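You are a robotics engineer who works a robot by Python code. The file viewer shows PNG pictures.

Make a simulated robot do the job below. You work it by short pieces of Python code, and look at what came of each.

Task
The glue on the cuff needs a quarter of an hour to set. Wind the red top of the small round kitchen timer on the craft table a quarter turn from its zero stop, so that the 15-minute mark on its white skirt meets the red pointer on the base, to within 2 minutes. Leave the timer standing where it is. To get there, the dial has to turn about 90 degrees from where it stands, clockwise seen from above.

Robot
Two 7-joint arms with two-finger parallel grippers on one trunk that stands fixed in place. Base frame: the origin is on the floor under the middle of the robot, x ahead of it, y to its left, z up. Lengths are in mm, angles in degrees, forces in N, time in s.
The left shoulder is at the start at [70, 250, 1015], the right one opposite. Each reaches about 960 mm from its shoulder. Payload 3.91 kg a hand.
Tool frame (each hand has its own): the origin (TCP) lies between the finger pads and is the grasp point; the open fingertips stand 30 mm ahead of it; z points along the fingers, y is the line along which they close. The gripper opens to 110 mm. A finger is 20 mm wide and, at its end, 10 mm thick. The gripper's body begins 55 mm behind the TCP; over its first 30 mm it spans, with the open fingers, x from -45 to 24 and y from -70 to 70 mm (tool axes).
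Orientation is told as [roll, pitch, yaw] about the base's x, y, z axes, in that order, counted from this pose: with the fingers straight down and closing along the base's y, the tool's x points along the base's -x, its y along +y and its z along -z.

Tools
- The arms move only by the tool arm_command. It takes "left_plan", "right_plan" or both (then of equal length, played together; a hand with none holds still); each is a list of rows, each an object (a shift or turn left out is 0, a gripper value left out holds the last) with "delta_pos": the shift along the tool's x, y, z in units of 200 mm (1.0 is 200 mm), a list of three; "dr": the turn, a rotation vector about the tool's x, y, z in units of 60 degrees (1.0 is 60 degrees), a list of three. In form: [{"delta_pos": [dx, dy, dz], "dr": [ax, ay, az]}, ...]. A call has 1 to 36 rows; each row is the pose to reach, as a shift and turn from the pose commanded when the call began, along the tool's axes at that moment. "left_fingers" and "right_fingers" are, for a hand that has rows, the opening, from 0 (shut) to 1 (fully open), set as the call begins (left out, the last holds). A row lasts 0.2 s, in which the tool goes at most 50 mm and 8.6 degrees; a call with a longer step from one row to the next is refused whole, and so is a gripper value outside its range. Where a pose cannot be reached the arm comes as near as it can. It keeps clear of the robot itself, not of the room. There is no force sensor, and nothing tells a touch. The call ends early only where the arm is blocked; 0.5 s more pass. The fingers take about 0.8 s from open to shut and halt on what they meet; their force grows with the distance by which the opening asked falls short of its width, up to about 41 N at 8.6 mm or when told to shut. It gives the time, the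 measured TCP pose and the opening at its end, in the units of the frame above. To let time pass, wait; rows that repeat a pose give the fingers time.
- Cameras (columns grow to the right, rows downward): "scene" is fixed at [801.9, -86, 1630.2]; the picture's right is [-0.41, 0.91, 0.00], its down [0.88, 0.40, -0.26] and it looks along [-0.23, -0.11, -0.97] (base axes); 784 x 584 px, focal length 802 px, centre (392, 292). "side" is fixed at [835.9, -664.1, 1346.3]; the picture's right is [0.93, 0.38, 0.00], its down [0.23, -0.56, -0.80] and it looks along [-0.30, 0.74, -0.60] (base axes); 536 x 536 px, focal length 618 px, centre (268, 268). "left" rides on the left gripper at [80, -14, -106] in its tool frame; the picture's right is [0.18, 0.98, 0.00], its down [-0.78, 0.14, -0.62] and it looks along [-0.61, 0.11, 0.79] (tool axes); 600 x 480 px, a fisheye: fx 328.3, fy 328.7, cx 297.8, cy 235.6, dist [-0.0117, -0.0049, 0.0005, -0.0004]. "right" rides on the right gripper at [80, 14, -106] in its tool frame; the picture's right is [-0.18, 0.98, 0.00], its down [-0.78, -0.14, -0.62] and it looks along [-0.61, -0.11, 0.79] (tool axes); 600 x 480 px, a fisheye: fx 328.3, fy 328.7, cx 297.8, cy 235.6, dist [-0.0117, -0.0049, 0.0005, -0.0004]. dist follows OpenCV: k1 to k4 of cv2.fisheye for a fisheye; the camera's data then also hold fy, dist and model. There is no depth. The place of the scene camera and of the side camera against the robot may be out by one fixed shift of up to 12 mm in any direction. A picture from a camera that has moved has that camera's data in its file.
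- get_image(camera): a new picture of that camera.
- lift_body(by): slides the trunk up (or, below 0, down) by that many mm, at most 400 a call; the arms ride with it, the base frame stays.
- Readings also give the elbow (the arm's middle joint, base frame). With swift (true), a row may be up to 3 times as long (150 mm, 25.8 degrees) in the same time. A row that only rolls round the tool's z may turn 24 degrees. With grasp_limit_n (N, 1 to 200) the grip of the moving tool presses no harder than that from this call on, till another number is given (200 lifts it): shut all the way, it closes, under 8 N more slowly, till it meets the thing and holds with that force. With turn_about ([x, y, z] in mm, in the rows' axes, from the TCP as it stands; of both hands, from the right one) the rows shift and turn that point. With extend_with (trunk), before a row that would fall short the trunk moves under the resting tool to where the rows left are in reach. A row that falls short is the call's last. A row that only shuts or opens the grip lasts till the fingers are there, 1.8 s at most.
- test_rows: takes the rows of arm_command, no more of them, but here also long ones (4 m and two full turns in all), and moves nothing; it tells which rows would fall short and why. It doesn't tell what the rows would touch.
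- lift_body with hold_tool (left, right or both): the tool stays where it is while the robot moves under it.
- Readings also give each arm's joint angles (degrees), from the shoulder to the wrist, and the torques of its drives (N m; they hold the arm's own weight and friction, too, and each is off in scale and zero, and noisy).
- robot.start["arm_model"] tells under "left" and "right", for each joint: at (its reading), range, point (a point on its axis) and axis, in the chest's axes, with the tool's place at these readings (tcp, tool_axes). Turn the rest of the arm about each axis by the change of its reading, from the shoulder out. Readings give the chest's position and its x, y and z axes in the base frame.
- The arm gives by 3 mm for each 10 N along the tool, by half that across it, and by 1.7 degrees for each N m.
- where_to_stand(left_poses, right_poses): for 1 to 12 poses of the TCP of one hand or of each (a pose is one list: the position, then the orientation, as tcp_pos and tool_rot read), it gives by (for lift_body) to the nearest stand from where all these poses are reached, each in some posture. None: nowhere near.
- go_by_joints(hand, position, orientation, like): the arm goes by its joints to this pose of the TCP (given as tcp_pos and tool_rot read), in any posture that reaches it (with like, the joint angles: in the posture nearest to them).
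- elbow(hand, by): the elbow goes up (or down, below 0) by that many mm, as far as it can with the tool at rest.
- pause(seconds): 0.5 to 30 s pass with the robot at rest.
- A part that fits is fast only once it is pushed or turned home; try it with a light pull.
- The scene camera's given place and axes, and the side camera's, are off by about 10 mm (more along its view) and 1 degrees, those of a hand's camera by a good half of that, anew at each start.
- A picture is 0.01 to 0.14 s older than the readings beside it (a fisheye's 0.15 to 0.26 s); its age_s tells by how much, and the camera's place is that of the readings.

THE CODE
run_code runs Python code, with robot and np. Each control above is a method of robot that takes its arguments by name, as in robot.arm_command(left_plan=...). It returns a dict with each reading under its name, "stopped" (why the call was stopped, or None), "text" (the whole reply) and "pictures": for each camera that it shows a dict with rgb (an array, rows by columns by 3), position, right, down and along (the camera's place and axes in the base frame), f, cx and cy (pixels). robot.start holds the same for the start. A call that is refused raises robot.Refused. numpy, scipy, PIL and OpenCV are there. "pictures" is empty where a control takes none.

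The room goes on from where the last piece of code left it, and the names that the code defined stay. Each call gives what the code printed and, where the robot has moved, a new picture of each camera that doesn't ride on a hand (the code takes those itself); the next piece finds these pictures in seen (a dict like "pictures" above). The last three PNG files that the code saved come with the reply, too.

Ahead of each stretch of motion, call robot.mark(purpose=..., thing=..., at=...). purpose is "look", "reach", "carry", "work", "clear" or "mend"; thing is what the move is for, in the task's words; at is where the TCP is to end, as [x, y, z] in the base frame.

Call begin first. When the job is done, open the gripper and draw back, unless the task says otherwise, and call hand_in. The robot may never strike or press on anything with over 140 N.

Request:
begin()

```text
The code runs in /workdir/runs/start0.
clock: 0.0
left_tcp_pos: [542.9, 109.1, 943.3]
left_tool_rot: [0.1, 0.1, 0.0]
left_width: 110.2
left_joint angles: [82.6, 28.5, -62.0, 104.3, 89.4, -115.3, 74.1]
left_joint torques: [21.24, 0.71, 9.76, 0.41, -0.1, -0.06, 0.02]
left_elbow: [429.1, 423.8, 982.3]
right_tcp_pos: [467.2, -332.2, 944.0]
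right_tool_rot: [0.1, 0.1, -0.1]
right_width: 110.1
right_joint angles: [75.0, 62.9, -51.3, 120.1, 96.8, -115.2, 56.4]
right_joint torques: [19.04, 4.82, 10.01, 1.38, 0.0, 0.14, -0.05]
right_elbow: [264.2, -597.9, 977.9]
trunk travel left (down, up): [-450.0, 490.0]
chest position: [4.1, -0.8, 1015.7]
chest axes: [[1.0, -0.0002, -0.0038], [0.0002, 1.0, 0.0009], [0.0038, -0.0009, 1.0]]
at 0 s; pictures: scene, side
```

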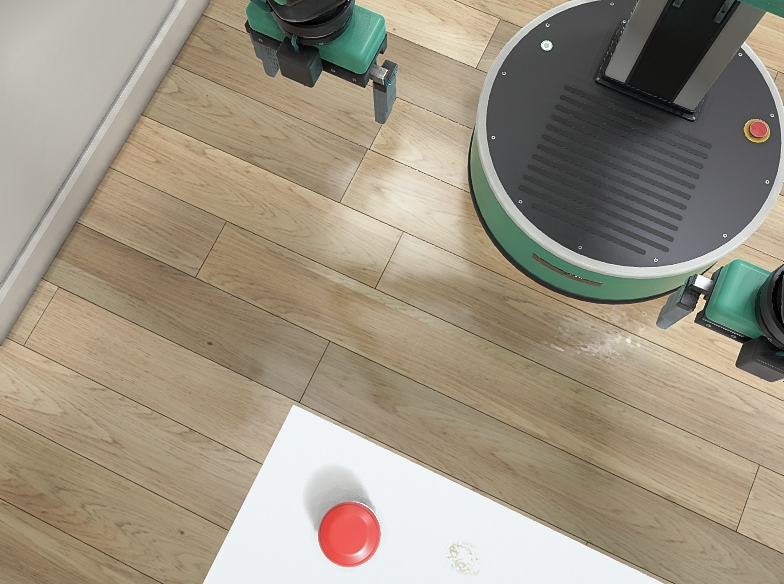

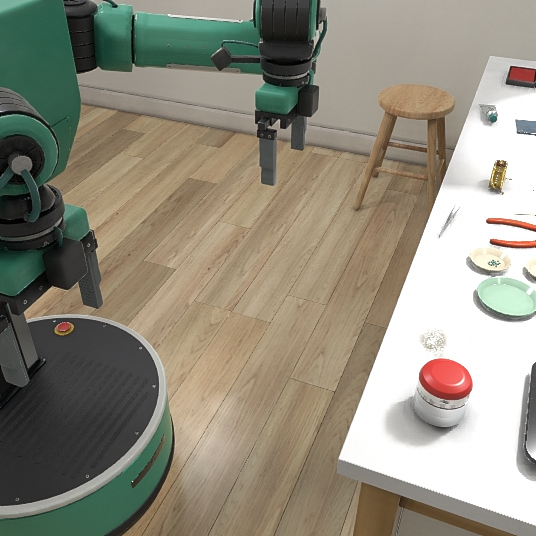

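```python
import numpy as np, cv2
from PIL import Image
print(robot.start.keys())
P=robot.start['pictures']
for k,v in P.items():
    print(k,{a:b for a,b in v.items() if a!='rgb'})
print(robot.start['arm_model'])
def crop(rgb,x0,y0,x1,y1,s,name):
    im=Image.fromarray(rgb[y0:y1,x0:x1]).resize(((x1-x0)*s,(y1-y0)*s),Image.BICUBIC); im.save(name); return im
crop(P['scene']['rgb'],295,470,405,580,8,'a.png')
crop(P['side']['rgb'],395,340,495,440,9,'b.png')
r=robot.get_image(camera='right')
print(r['text'])
print({a:b for a,b in r['pictures']['right'].items() if a!='rgb'})
Image.fromarray(r['pictures']['right']['rgb']).save('c.png')
```

```text
dict_keys(['stopped', 'text', 'clock', 'left_tcp_pos', 'left_tool_rot', 'left_width', 'left_joint angles', 'left_joint torques', 'left_elbow', 'right_tcp_pos', 'right_tool_rot', 'right_width', 'right_joint angles', 'right_joint torques', 'right_elbow', 'trunk travel left (down, up)', 'chest position', 'chest axes', 'pictures', 'arm_model'])
scene {'position': array([ 801.9,  -86. , 1630.2]), 'right': array([-0.4149,  0.9099,  0.    ]), 'down': array([ 0.8796,  0.4011, -0.2556]), 'along': array([-0.2326, -0.1061, -0.9668]), 'f': 802.3, 'cx': 392.0, 'cy': 292.0, 'age_s': 0.099}
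right {'position': array([ 389.1, -320.2, 1049.6]), 'right': array([0.1786, 0.9839, 0.    ]), 'down': array([ 0.7769, -0.1411,  0.6136]), 'along': array([ 0.6038, -0.1095, -0.7896]), 'f': 328.3, 'cx': 297.8, 'cy': 235.6, 'fy': 328.7, 'dist': array([-0.0117, -0.0049,  0.0005, -0.0004]), 'model': 'fisheye', 'age_s': 0.22}
left {'position': array([ 463.6,   93. , 1049.5]), 'right': array([-1.777e-01,  9.841e-01,  6.000e-04]), 'down': array([0.7765, 0.1399, 0.6143]), 'along': array([ 0.6045,  0.1096, -0.7891]), 'f': 328.3, 'cx': 297.8, 'cy': 235.6, 'fy': 328.7, 'dist': array([-0.0117, -0.0049,  0.0005, -0.0004]), 'model': 'fisheye', 'age_s': 0.247}
side {'position': array([ 835.9, -664.1, 1346.3]), 'right': array([0.9268, 0.3756, 0.    ]), 'down': array([ 0.225 , -0.5553, -0.8006]), 'along': array([-0.3007,  0.742 , -0.5992]), 'f': 617.9, 'cx': 268.0, 'cy': 268.0, 'age_s': 0.112}
{'left': {'at': [82.62, 28.48, -61.97, 104.32, 89.37, -115.26, 74.07], 'range': [[-66.0, 170.0], [-23.0, 147.0], [-147.0, 147.0], [2.0, 144.0], [-164.0, 164.0], [-115.0, 115.0], [-172.0, 172.0]], 'point': [[66.2, 175.3, 0.4], [66.2, 250.9, 0.4], [170.8, 308.1, -12.9], [424.6, 426.0, -35.4], [472.9, 328.5, 15.3], [534.7, 109.8, 123.2], [535.1, 109.8, 68.2]], 'axis': [[0.0, -1.0, 0.0009], [0.1248, 0.0009, 0.9922], [-0.8722, -0.4767, 0.1101], [0.1121, -0.4139, -0.9034], [-0.2457, 0.8694, -0.4288], [-0.9615, -0.2746, -0.0058], [-0.0062, 0.0005, 1.0]], 'slides': [False, False, False, False, False, False, False], 'tcp': [535.9, 109.7, -66.8], 'tool_axes': [[-1.0, -0.0002, -0.0062], [-0.0002, 1.0, -0.0005], [0.0062, -0.0005, -1.0]]}, 'right': {'at': [74.99, 62.86, -51.31, 120.08, 96.82, -115.16, 56.36], 'range': [[-66.0, 170.0], [-23.0, 147.0], [-147.0, 147.0], [2.0, 144.0], [-164.0, 164.0], [-115.0, 115.0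], [-172.0, 172.0]], 'point': [[66.2, -173.5, 0.7], [66.2, -249.1, 0.8], [119.1, -355.9, -13.1], [259.2, -598.0, -36.9], [334.2, -520.5, 15.9], [459.5, -330.7, 123.4], [459.9, -330.8, 68.4]], 'axis': [[0.0, -1.0, 0.0009], [-0.2553, -0.0008, -0.9669], [0.441, -0.89, -0.1157], [-0.3386, -0.2843, 0.897], [0.4983, 0.7545, 0.4272], [0.8328, -0.5536, 0.0064], [0.0066, -0.0016, -1.0]], 'slides': [False, False, False, False, False, False, False], 'tcp': [460.8, -331.0, -66.6], 'tool_axes': [[-1.0, -0.0005, -0.0066], [-0.0005, 1.0, -0.0016], [0.0066, -0.0016, -1.0]]}}
taken
{'position': array([ 389.1, -320.2, 1049.6]), 'right': array([0.1786, 0.9839, 0.    ]), 'down': array([ 0.7769, -0.1411,  0.6136]), 'along': array([ 0.6038, -0.1095, -0.7896]), 'f': 328.3, 'cx': 297.8, 'cy': 235.6, 'fy': 328.7, 'dist': array([-0.0117, -0.0049,  0.0005, -0.0004]), 'model': 'fisheye', 'age_s': 0.22}
at 0 s; pictures: a.png, b.png, c.png
```

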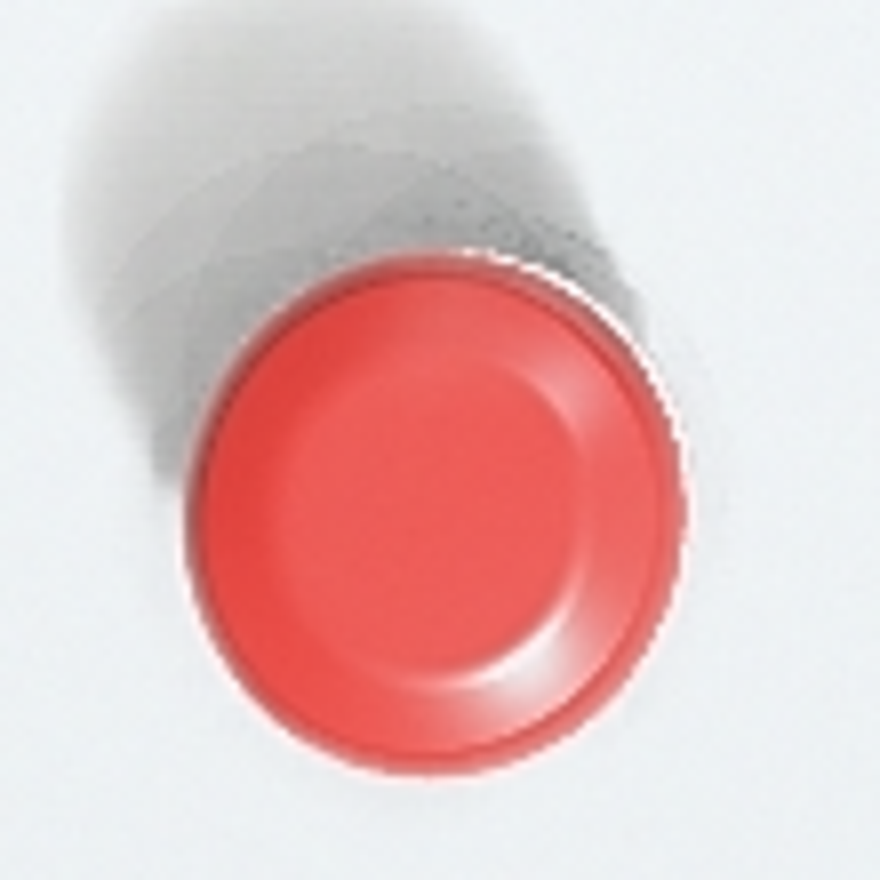

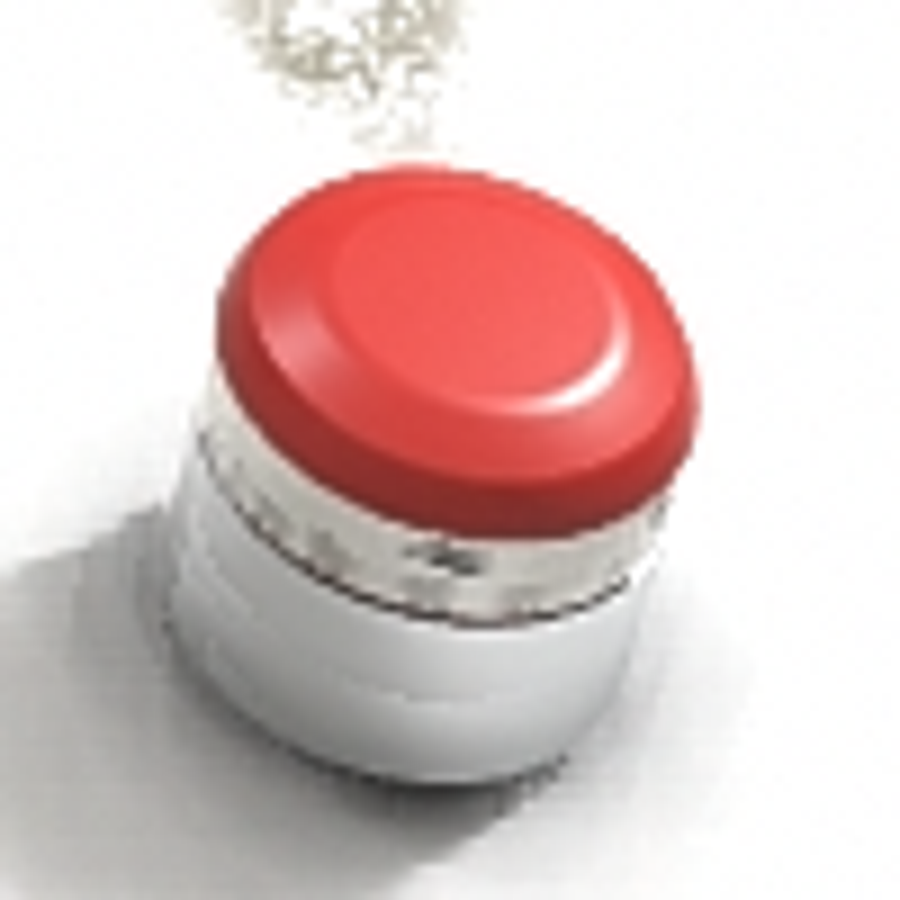

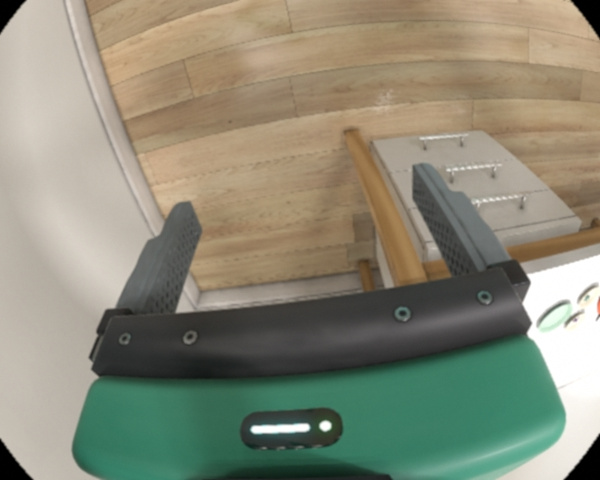

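```python
def ray(c,u,v):
    x=(u-c['cx'])/c['f']; y=(v-c['cy'])/c.get('fy',c['f'])
    if c.get('model')=='fisheye':
        td=np.hypot(x,y); t=td; k=c['dist']
        for _ in range(20): t=td/(1+k[0]*t**2+k[1]*t**4+k[2]*t**6+k[3]*t**8)
        d=np.array([x/td*np.sin(t),y/td*np.sin(t),np.cos(t)])
    else: d=np.array([x,y,1.])
    d=d[0]*c['right']+d[1]*c['down']+d[2]*c['along']
    return np.array(c['position']),d/np.linalg.norm(d)
def proj(c,p):
    p=np.atleast_2d(p)-c['position']
    x=p@c['right'];y=p@c['down'];z=p@c['along']
    if c.get('model')=='fisheye':
        r=np.hypot(x,y);t=np.arctan2(r,z);k=c['dist']
        td=t*(1+k[0]*t**2+k[1]*t**4+k[2]*t**6+k[3]*t**8)
        return np.stack([c['cx']+c['f']*td*x/r,c['cy']+c['fy']*td*y/r],1)
    return np.stack([c['cx']+c['f']*x/z,c['cy']+c['f']*y/z],1)
def tri(rs):
    A=np.zeros((3,3));b=np.zeros(3)
    for o,d in rs:
        M=np.eye(3)-np.outer(d,d);A+=M;b+=M@o
    p=np.linalg.solve(A,b)
    return p,[np.linalg.norm(np.cross(p-o,d)) for o,d in rs]
print(tri([ray(P['scene'],348.3,534.5),ray(P['side'],447.3,372.8)]))
print(tri([ray(P['scene'],294,404.5),ray(P['side'],338.5,459)]))
print(tri([ray(P['scene'],463,557),ray(P['side'],433,340)]))
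r=robot.get_image(camera='left')
Image.fromarray(r['pictures']['left']['rgb']).resize((1200,960),Image.BICUBIC).save('c.png')
Image.fromarray(P['side']['rgb']).resize((1072,1072),Image.BICUBIC).save('a.png')
Image.fromarray(P['scene']['rgb']).resize((1568,1168),Image.BICUBIC).save('b.png')
```

```text
(array([ 843.12927644, -113.10161627,  811.42758365]), [np.float64(2.578588465054268), np.float64(2.578588465054366)])
(array([ 748.4917739 , -228.3670782 ,  744.77629419]), [np.float64(1.6814536351166085), np.float64(1.6814536351166411)])
(array([816.17919889,   3.0583368 , 752.42526811]), [np.float64(3.440822622407317), np.float64(3.440822622406999)])
at 0 s; pictures: c.png, a.png, b.png
```

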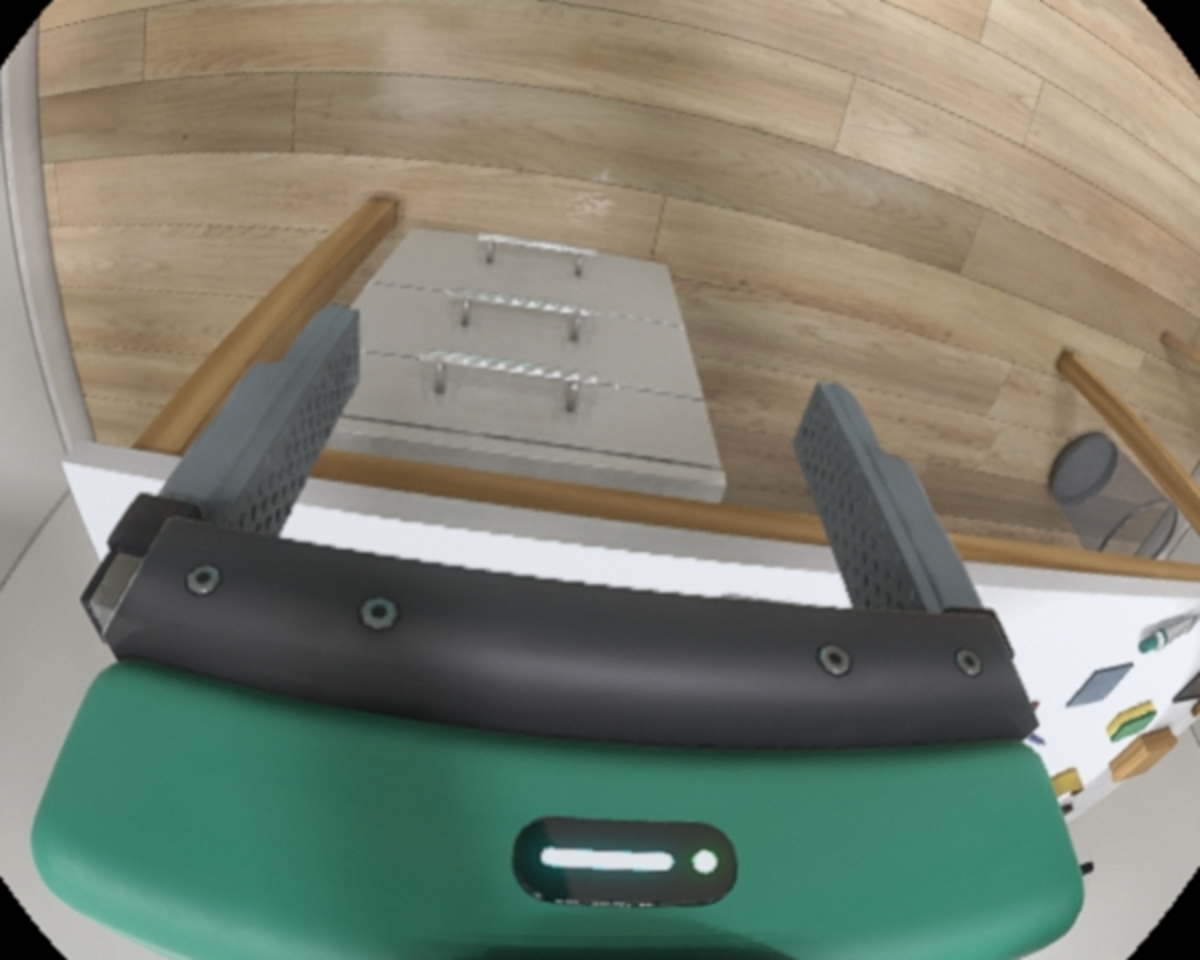

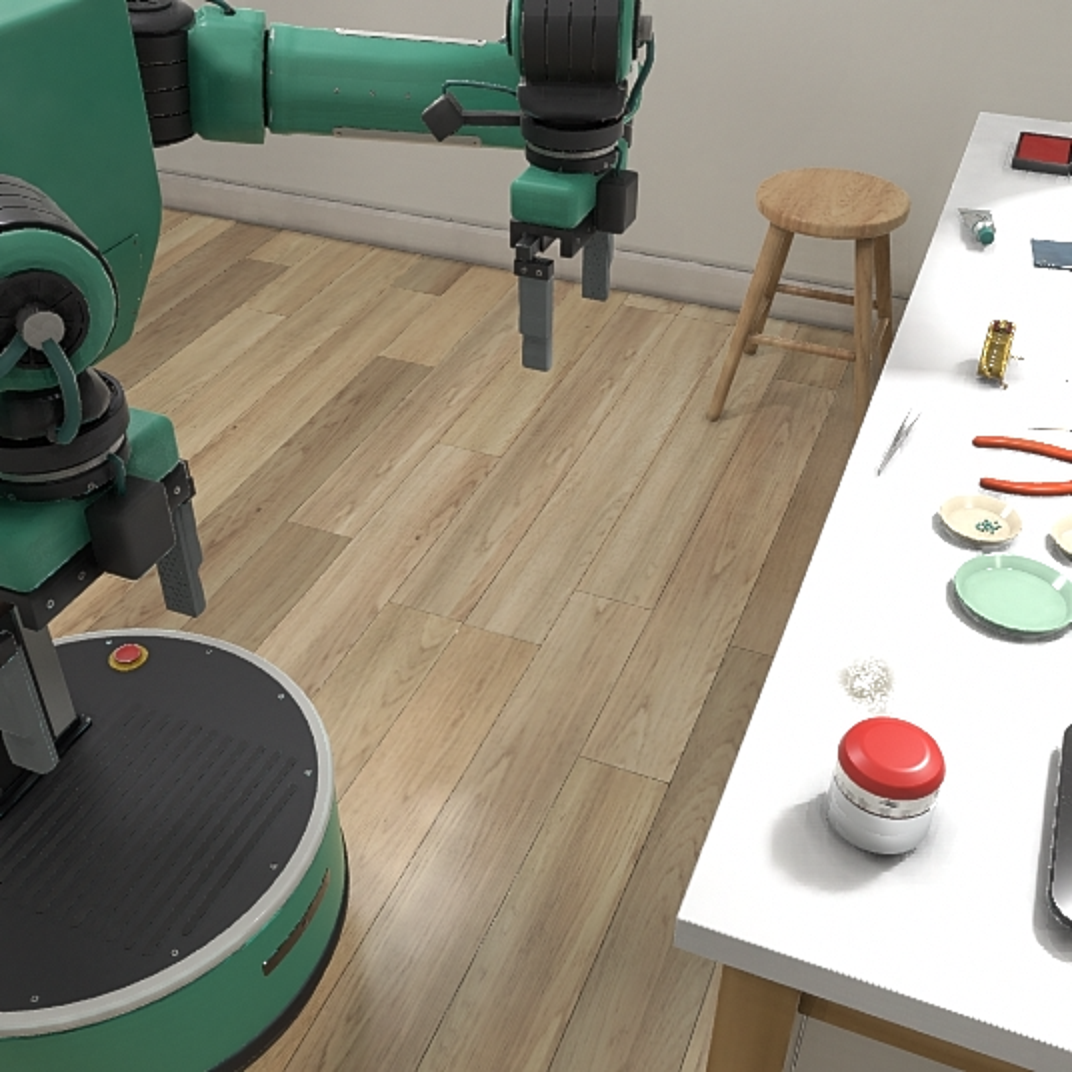

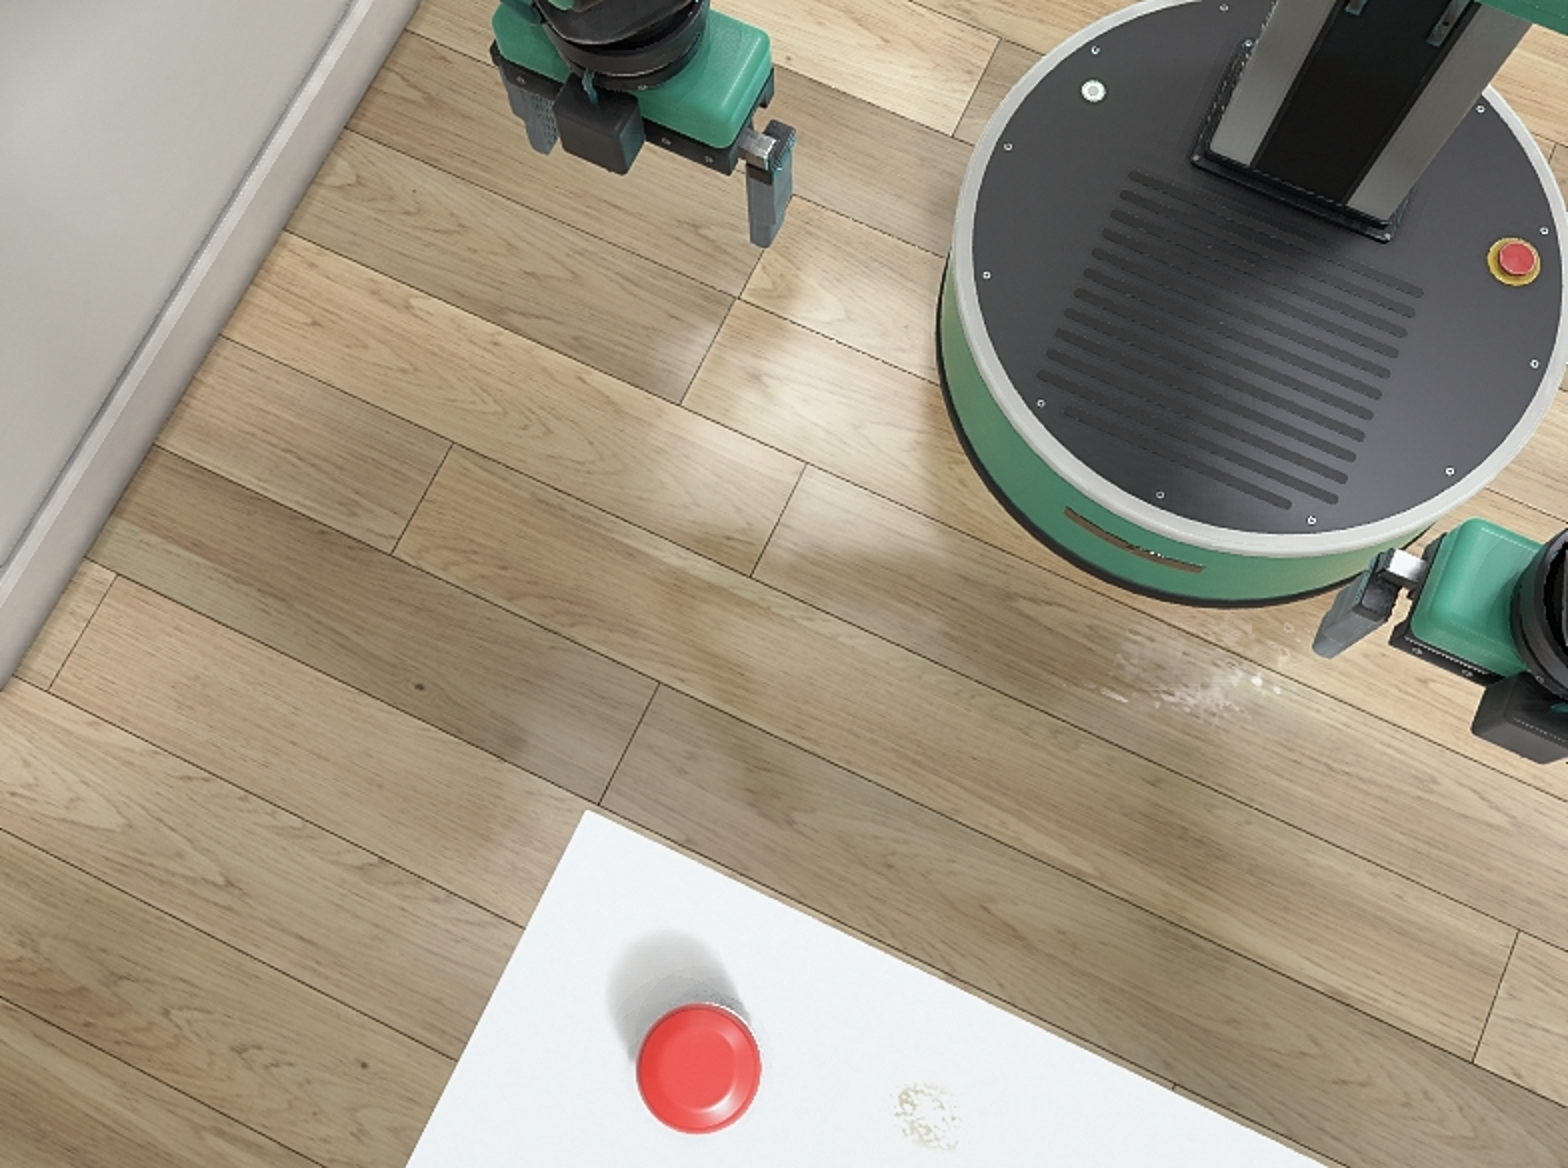

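```python
from scipy.spatial.transform import Rotation as Rot
R0=np.diag([-1.,1,-1])
def Rof(rpy): return Rot.from_euler('xyz',rpy,degrees=True).as_matrix()@R0
def rpyof(R): return Rot.from_matrix(R@R0.T).as_euler('xyz',degrees=True)
S=robot.start
def tipcorners(pos,rot,w):
    R=Rof(rot);out=[]
    for s in(-1,1):
        out.append(np.array([pos+R@np.array([x,s*(w/2+y),30]) for x,y in[(-10,0),(10,0),(10,10),(-10,10)]]))
    return out
tiles=[]
for cam in['scene','side']:
    c=P[cam];row=[]
    for h in['left','right']:
        for q in tipcorners(np.array(S[h+'_tcp_pos']),S[h+'_tool_rot'],110):
            uv=proj(c,q);m=uv.mean(0).astype(int);print(cam,h,uv.round(1).tolist())
            big=cv2.copyMakeBorder(c['rgb'],200,200,200,200,cv2.BORDER_CONSTANT)
            t=big[m[1]-25+200:m[1]+25+200,m[0]-25+200:m[0]+25+200]
            t=cv2.resize(t,(400,400),interpolation=cv2.INTER_CUBIC)
            cv2.polylines(t,[((uv-(m-25)+.5)*8).astype(np.int32)],True,(255,0,0),1)
            row.append(t)
    tiles.append(np.hstack(row))
Image.fromarray(np.vstack(tiles)).save('a.png')
def Rt(yaw,tilt): return Rof([0,-tilt,yaw])
print(Rt(0,20)[:,2])
T=np.array([843,-113,806.])
for tilt in(0,10,15,20,25):
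    print(tilt,robot.where_to_stand(right_poses=[list(T)+list(rpyof(Rt(y,tilt))) for y in(55,30,10,-10,-35)])['text'])
```

```text
scene left [[643.6, 314.2], [651.0, 295.0], [640.8, 290.7], [633.3, 309.9]]
scene left [[758.5, 363.4], [765.3, 343.6], [775.9, 348.1], [769.2, 368.0]]
scene right [[252.4, 67.9], [261.5, 51.7], [252.6, 48.0], [243.4, 64.2]]
scene right [[352.1, 109.6], [360.7, 92.8], [369.9, 96.6], [361.3, 113.4]]
side left [[273.2, 186.5], [260.2, 183.9], [257.5, 187.1], [270.6, 189.7]]
side left [[299.4, 154.0], [287.4, 151.8], [289.6, 149.1], [301.6, 151.3]]
side right [[21.3, 388.5], [4.1, 382.4], [-3.4, 389.9], [14.0, 396.2]]
side right [[91.2, 315.7], [75.5, 311.0], [81.1, 305.4], [96.7, 310.0]]
[ 0.34202014  0.         -0.93969262]
0 by: None
10 by: None
15 by: None
20 by: None
25 by: 0.0
at 0 s; pictures: scene, side, a.png
```

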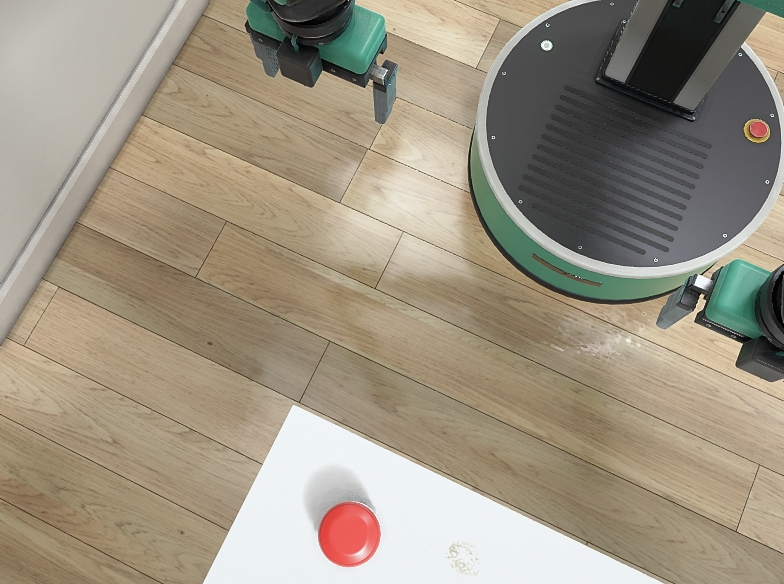

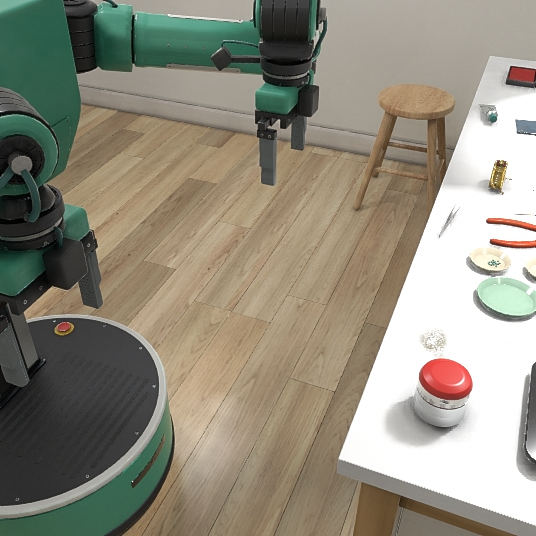

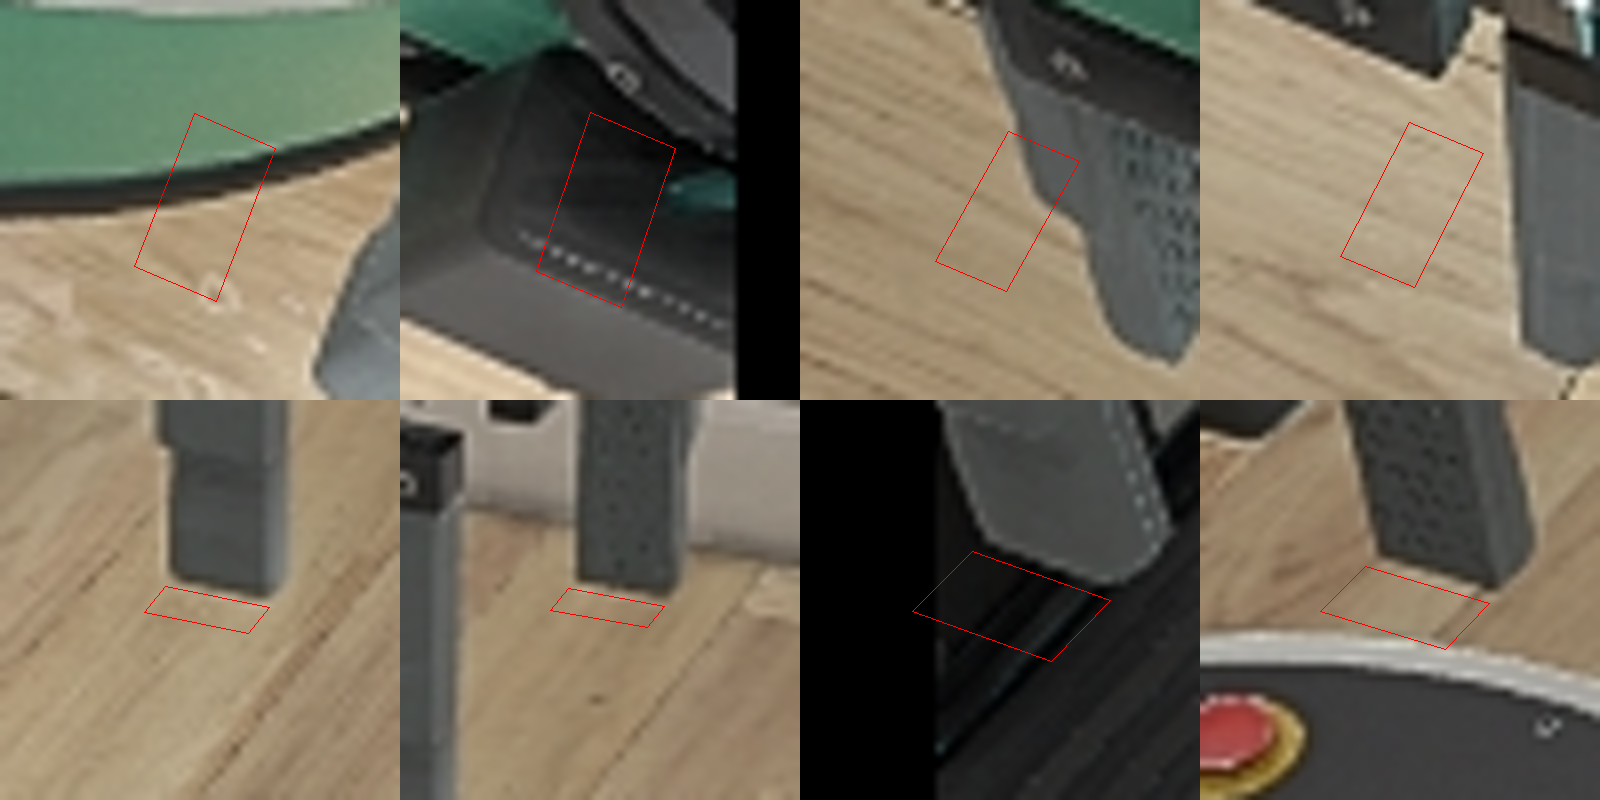

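```python
from scipy.optimize import least_squares
def adj(c,p):
    d=dict(c);Rr=Rot.from_rotvec(np.radians(p[3:6])).as_matrix()
    d['position']=c['position']+p[:3]
    for k in('right','down','along'): d[k]=Rr@c[k]
    return d
L=tipcorners(np.array(S['left_tcp_pos']),S['left_tool_rot'],110);Rg=tipcorners(np.array(S['right_tcp_pos']),S['right_tool_rot'],110)
def mid(q,i,j): return (q[i]+q[j])/2
obs=[('scene',mid(Rg[1],0,3),(379.3,121.8)),('scene',mid(Rg[0],0,3),(270.1,76.3)),('scene',mid(L[0],0,3),(659.8,325.3)),
('side',L[0][3],(240+268/8-.5,161+198/8-.5)),('side',L[0][2],(240+170/8-.5,161+180/8-.5)),
('side',L[1][0],(269+272/8-.5,126+198/8-.5)),('side',L[1][1],(269+177/8-.5,126+181/8-.5)),
('side',Rg[0][3],(-16+318/8-.5,364+188/8-.5)),('side',Rg[0][2],(-16+185/8-.5,364+141/8-.5)),
('side',Rg[1][0],(61+295/8-.5,285+193/8-.5)),('side',Rg[1][1],(61+178/8-.5,285+154/8-.5))]
pairs=[((348.3,534.5),(447.3,372.8)),((294,404.5),(338.5,459)),((463,557),(433,340)),((758.5,128.7),(63.5,326.3))]
def res(x):
    C={'scene':adj(P['scene'],x[:6]),'side':adj(P['side'],x[6:12])}
    r=[]
    for cam,p,uv in obs: r+=list((proj(C[cam],p)[0]-uv)/0.8)
    pts=[]
    for (a,b),sg in zip(pairs,(1,1,2.5,1)):
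        p,e=tri([ray(C['scene'],*a),ray(C['side'],*b)]);r.append(e[0]/sg);pts.append(p)
    r.append((pts[1][2]-pts[2][2])/3)
    r+=list((x[:3]-x[12:])/7)+list(x[3:6]/.7)+list((x[6:9]-x[12:])/7)+list(x[9:12]/.7)+list(x[12:]/6)
    res.pts=pts;res.C=C
    return np.array(r)
o=least_squares(res,np.zeros(15));print(o.x.round(2),res(o.x).round(1));print(np.round(res.pts,1))
C0=res.C
T=res.pts[0]+[0,0,-5]
for tilt in(0,10,15,20,25):
    print(tilt,robot.where_to_stand(right_poses=[list(T)+list(rpyof(Rt(y,tilt))) for y in(53,30,10,-10,-37)])['text'])
```

```text
[  0.36 -12.33   1.87  -0.57   0.15   0.67   4.71 -10.41   6.    -0.41
   0.03   0.25   1.51  -6.76   2.34] [-0.9  0.4  0.5 -0.2  0.2  0.1  0.8  0.2 -0.1 -0.2 -0.5 -0.2 -0.5 -0.3
 -0.  -0.2 -0.4 -0.5  0.6  0.3 -0.4  0.7  0.8  0.   0.4  0.  -1.5 -0.2
 -0.8 -0.1 -0.8  0.2  1.   0.5 -0.5  0.5 -0.6  0.   0.4  0.3 -1.1  0.4]
[[ 843.3 -132.8  818.8]
 [ 750.4 -248.8  755.2]
 [ 815.5  -18.3  759.5]
 [-100.6  216.9  268.4]]
0 by: None
10 by: None
15 by: None
20 by: None
25 by: 0.0
at 0 s; pictures: scene, side
```

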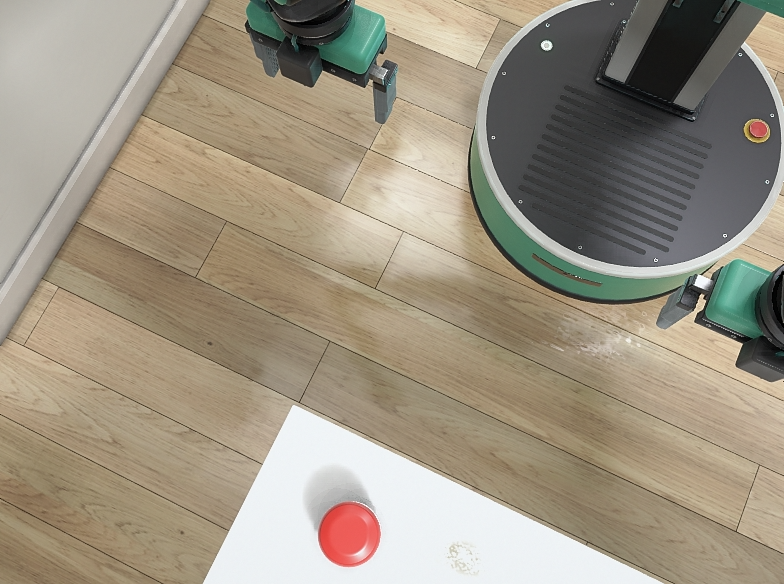

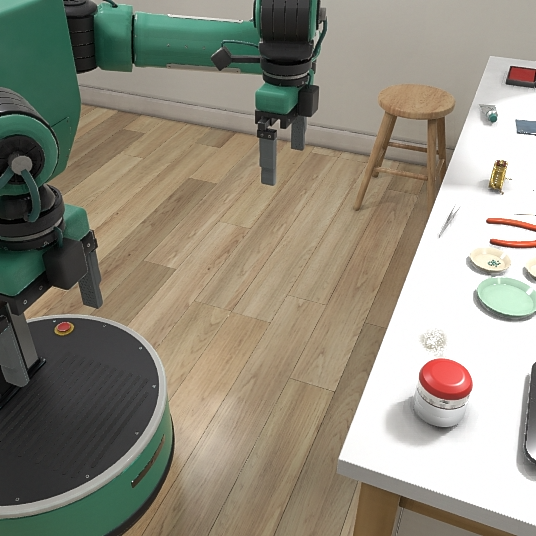

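```python
def ring(cx,cy,r,z,n=90):
    a=np.linspace(0,2*np.pi,n);return np.stack([cx+r*np.cos(a),cy+r*np.sin(a),np.full(n,z)],1)
def overlay(c,rings,box,s,name=None):
    x0,y0,x1,y1=box
    t=cv2.resize(c['rgb'][y0:y1,x0:x1],None,fx=s,fy=s,interpolation=cv2.INTER_CUBIC)
    for q in rings:
        uv=(proj(c,q)-[x0,y0]+.5)*s
        for p in uv: cv2.circle(t,(int(p[0]),int(p[1])),1,(0,0,255),-1)
    if name: Image.fromarray(t).save(name)
    return t
cx_,cy_=843.3,-132.8
rs=[ring(cx_,cy_,r,z) for r,z in[(19,819),(29,813),(31.5,804),(31.5,789),(32,760)]]
a=overlay(C0['side'],rs,(395,340,495,440),8);b=overlay(C0['scene'],rs,(300,484,400,584),8)
Image.fromarray(np.hstack([a,b])).save('a.png')
def rows_for(hand,poses,cur):
    p0,Rc=cur;out=[]
    for p,R in poses:
        out.append({'delta_pos':list(Rc.T@(np.array(p)-p0)/200),'dr':list(Rot.from_matrix(Rc.T@R).as_rotvec(degrees=True)/60)})
    return out
cur=(np.array(S['right_tcp_pos']),Rof(S['right_tool_rot']))
for tilt in(15,20,25,30):
    zt=np.array([cx_,cy_,800])
    poses=[(zt-Rt(53,tilt)[:,2]*100,Rt(53,tilt))]+[(zt-Rt(y,tilt)[:,2]*20,Rt(y,tilt)) for y in(53,30,10,-10,-37)]
    print(tilt,robot.test_rows(right_plan=rows_for('right',poses,cur))['text'])
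```

```text
15 every row is in reach
20 every row is in reach
25 every row is in reach
30 every row is in reach
at 0 s; pictures: scene, side, a.png
```

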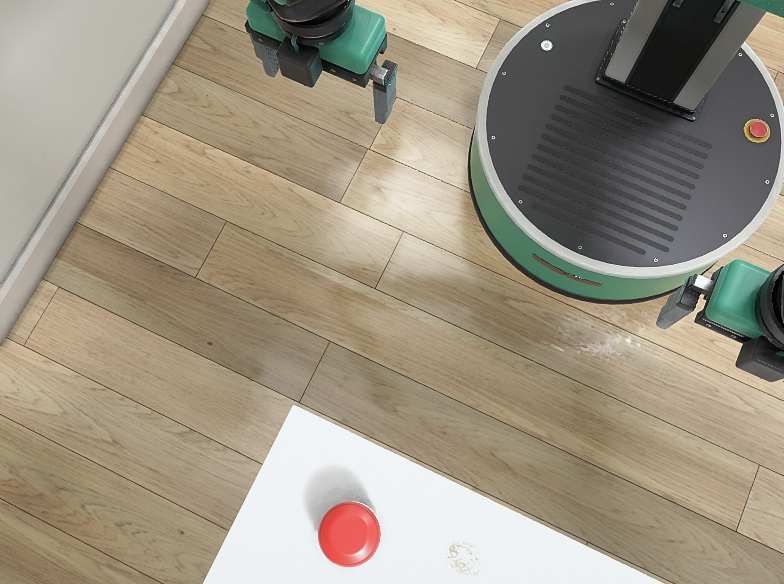

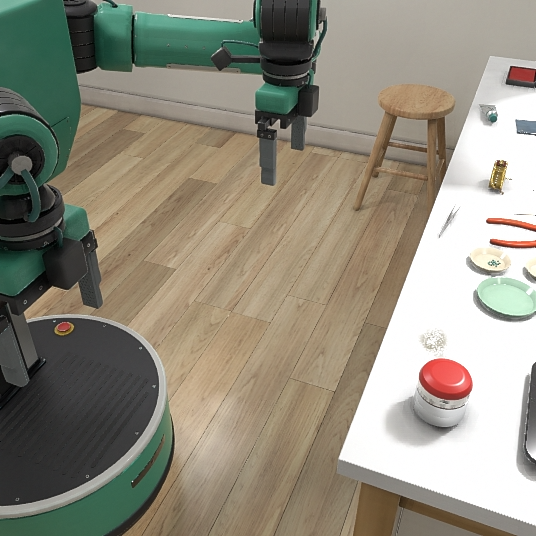

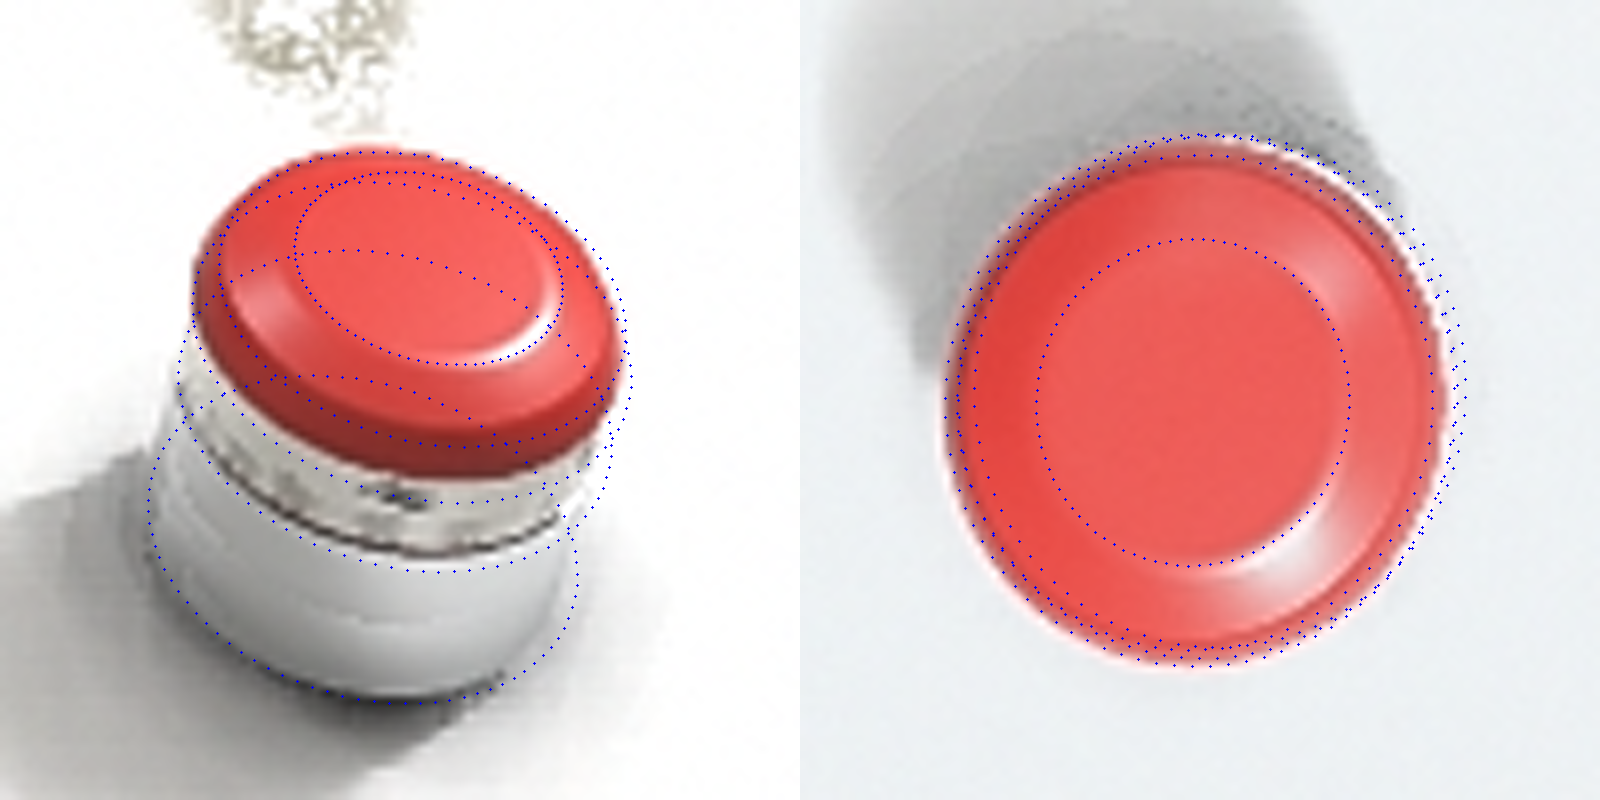

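```python
from scipy.spatial.transform import Slerp
TILT=20;YAW0=53
def line(p0,Ra,p1,Rb,n):
    sl=Slerp([0,1],Rot.from_matrix([Ra,Rb]));out=[]
    for i in range(1,n+1):
        s=(1-np.cos(np.pi*i/n))/2
        out.append((p0+(p1-p0)*s,sl(s).as_matrix()))
    return out
def show(r):
    print({k:r[k] for k in r if k.startswith('right') or k in('stopped','clock','chest position')})
def go(poses,**kw):
    global cur
    r=robot.arm_command(right_plan=rows_for('right',poses,cur),**kw)
    cur=(np.array(poses[-1][0]),poses[-1][1]);show(r);print('cmd',cur[0].round(1),rpyof(cur[1]).round(1));return r
G=np.array([843.0,-133.0,805.])
Rg0=Rt(YAW0,TILT);pre=G-Rg0[:,2]*97
poses=line(cur[0],cur[1],pre,Rg0,14)
print(robot.test_rows(right_plan=rows_for('right',poses,cur))['text'])
robot.mark(purpose='reach',thing='red top of the kitchen timer',at=[float(v) for v in pre])
r=go(poses,right_fingers=0.85)
H1=robot.get_image(camera='right')['pictures']['right']
Image.fromarray(H1['rgb']).resize((1200,960),Image.BICUBIC).save('a.png')
```

```text
every row is in reach
{'stopped': None, 'clock': 3.8, 'right_tcp_pos': [822.6, -158.0, 894.8], 'right_tool_rot': [0.0, -19.7, 53.4], 'right_width': 94.1, 'right_joint angles': [86.1, 19.5, -68.6, 50.8, 82.0, -84.7, -24.1], 'right_joint torques': [34.59, 2.35, 9.23, 5.13, 0.22, 0.39, -0.09], 'right_elbow': [453.0, -365.3, 1002.2], "right joints allow a turn about the tool's z of": [200.0, -140.0], 'chest position': [5.9, 1.2, 1019.0]}
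cmd [ 823.  -159.5  896.2] [ -0. -20.  53.]
at 4 s; pictures: scene, side, a.png
```

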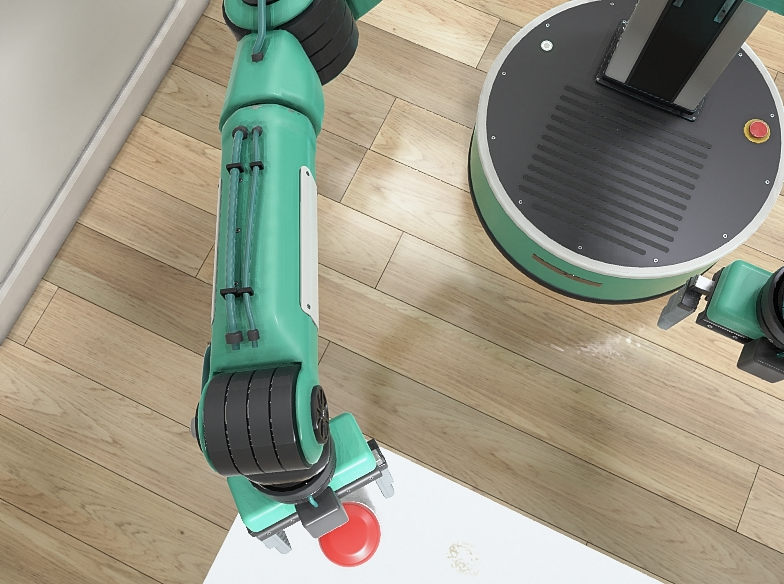

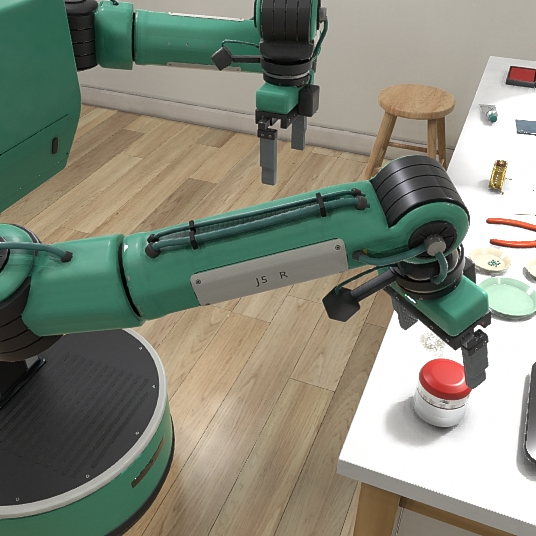

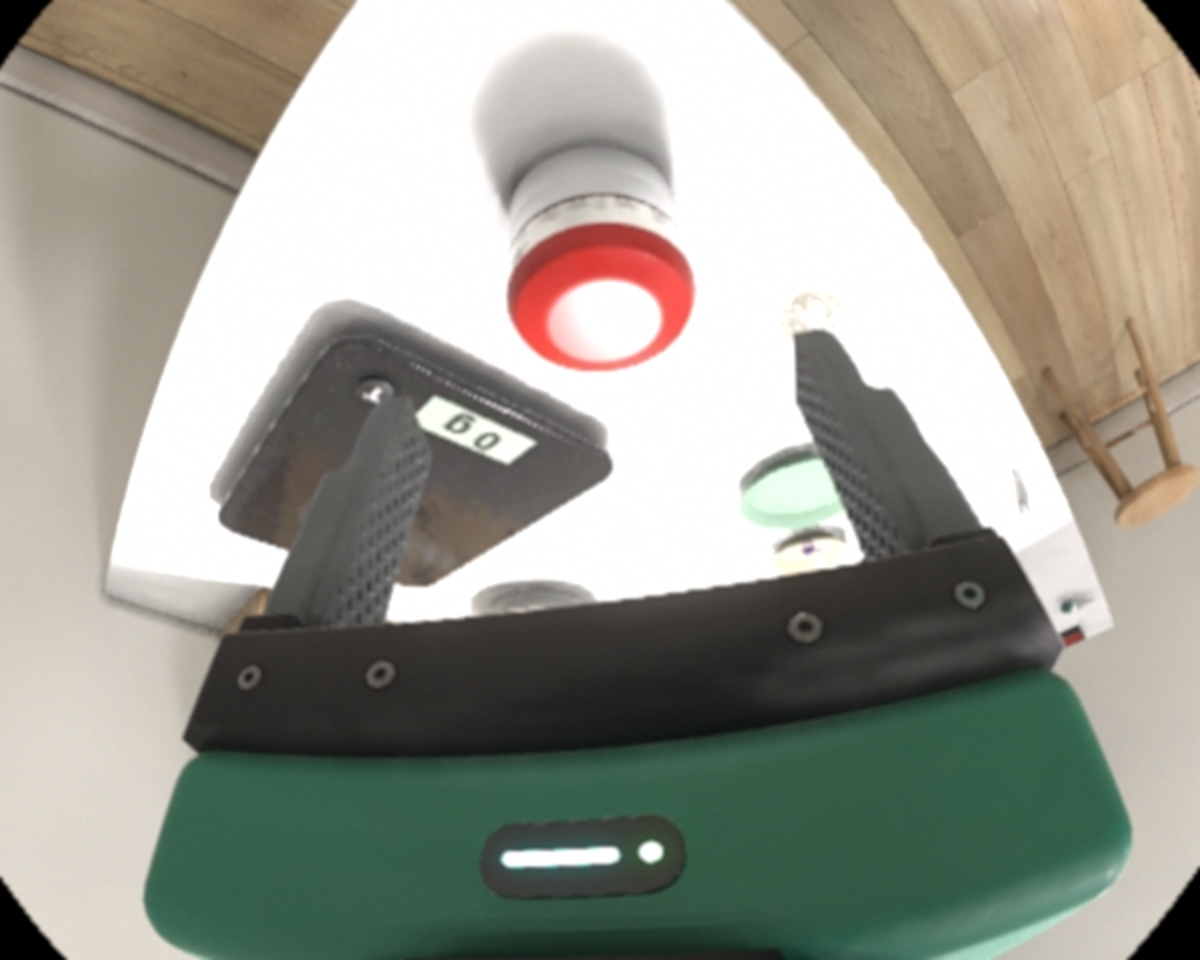

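```python
H1b=robot.get_image(camera='right')['pictures']['right']
r1=r
def cal(cam,pic,x=None):
    x=o.x if x is None else x
    return adj(pic,x[:6] if cam=='scene' else x[6:12])
S1={k:cal(k,seen[k]) for k in('scene','side')}
tc=tipcorners(np.array(r['right_tcp_pos']),r['right_tool_rot'],r['right_width'])
prof=[(18.5,819),(28.5,815),(31,808),(31,792),(32,760)]
rs=[ring(843,-133,a,b) for a,b in prof]
a=overlay(H1b,[],(240,55,360,195),7);b=overlay(H1b,rs,(240,55,360,195),7)
Image.fromarray(np.hstack([a[::-1,::-1],b[::-1,::-1]])).save('a.png')
def dens(q): return np.vstack([np.linspace(q[i],q[(i+1)%4],8) for i in range(4)])
a=overlay(S1['side'],[dens(q) for q in tc],(380,300,510,440),6);b=overlay(S1['scene'],[dens(q) for q in tc],(255,440,405,580),6)
Image.fromarray(np.hstack([a,b])).save('b.png')
overlay(H1b,[dens(q) for q in tc],(150,130,480,300),4,'c.png')
```

```text
at 4 s; pictures: a.png, b.png, c.png
```

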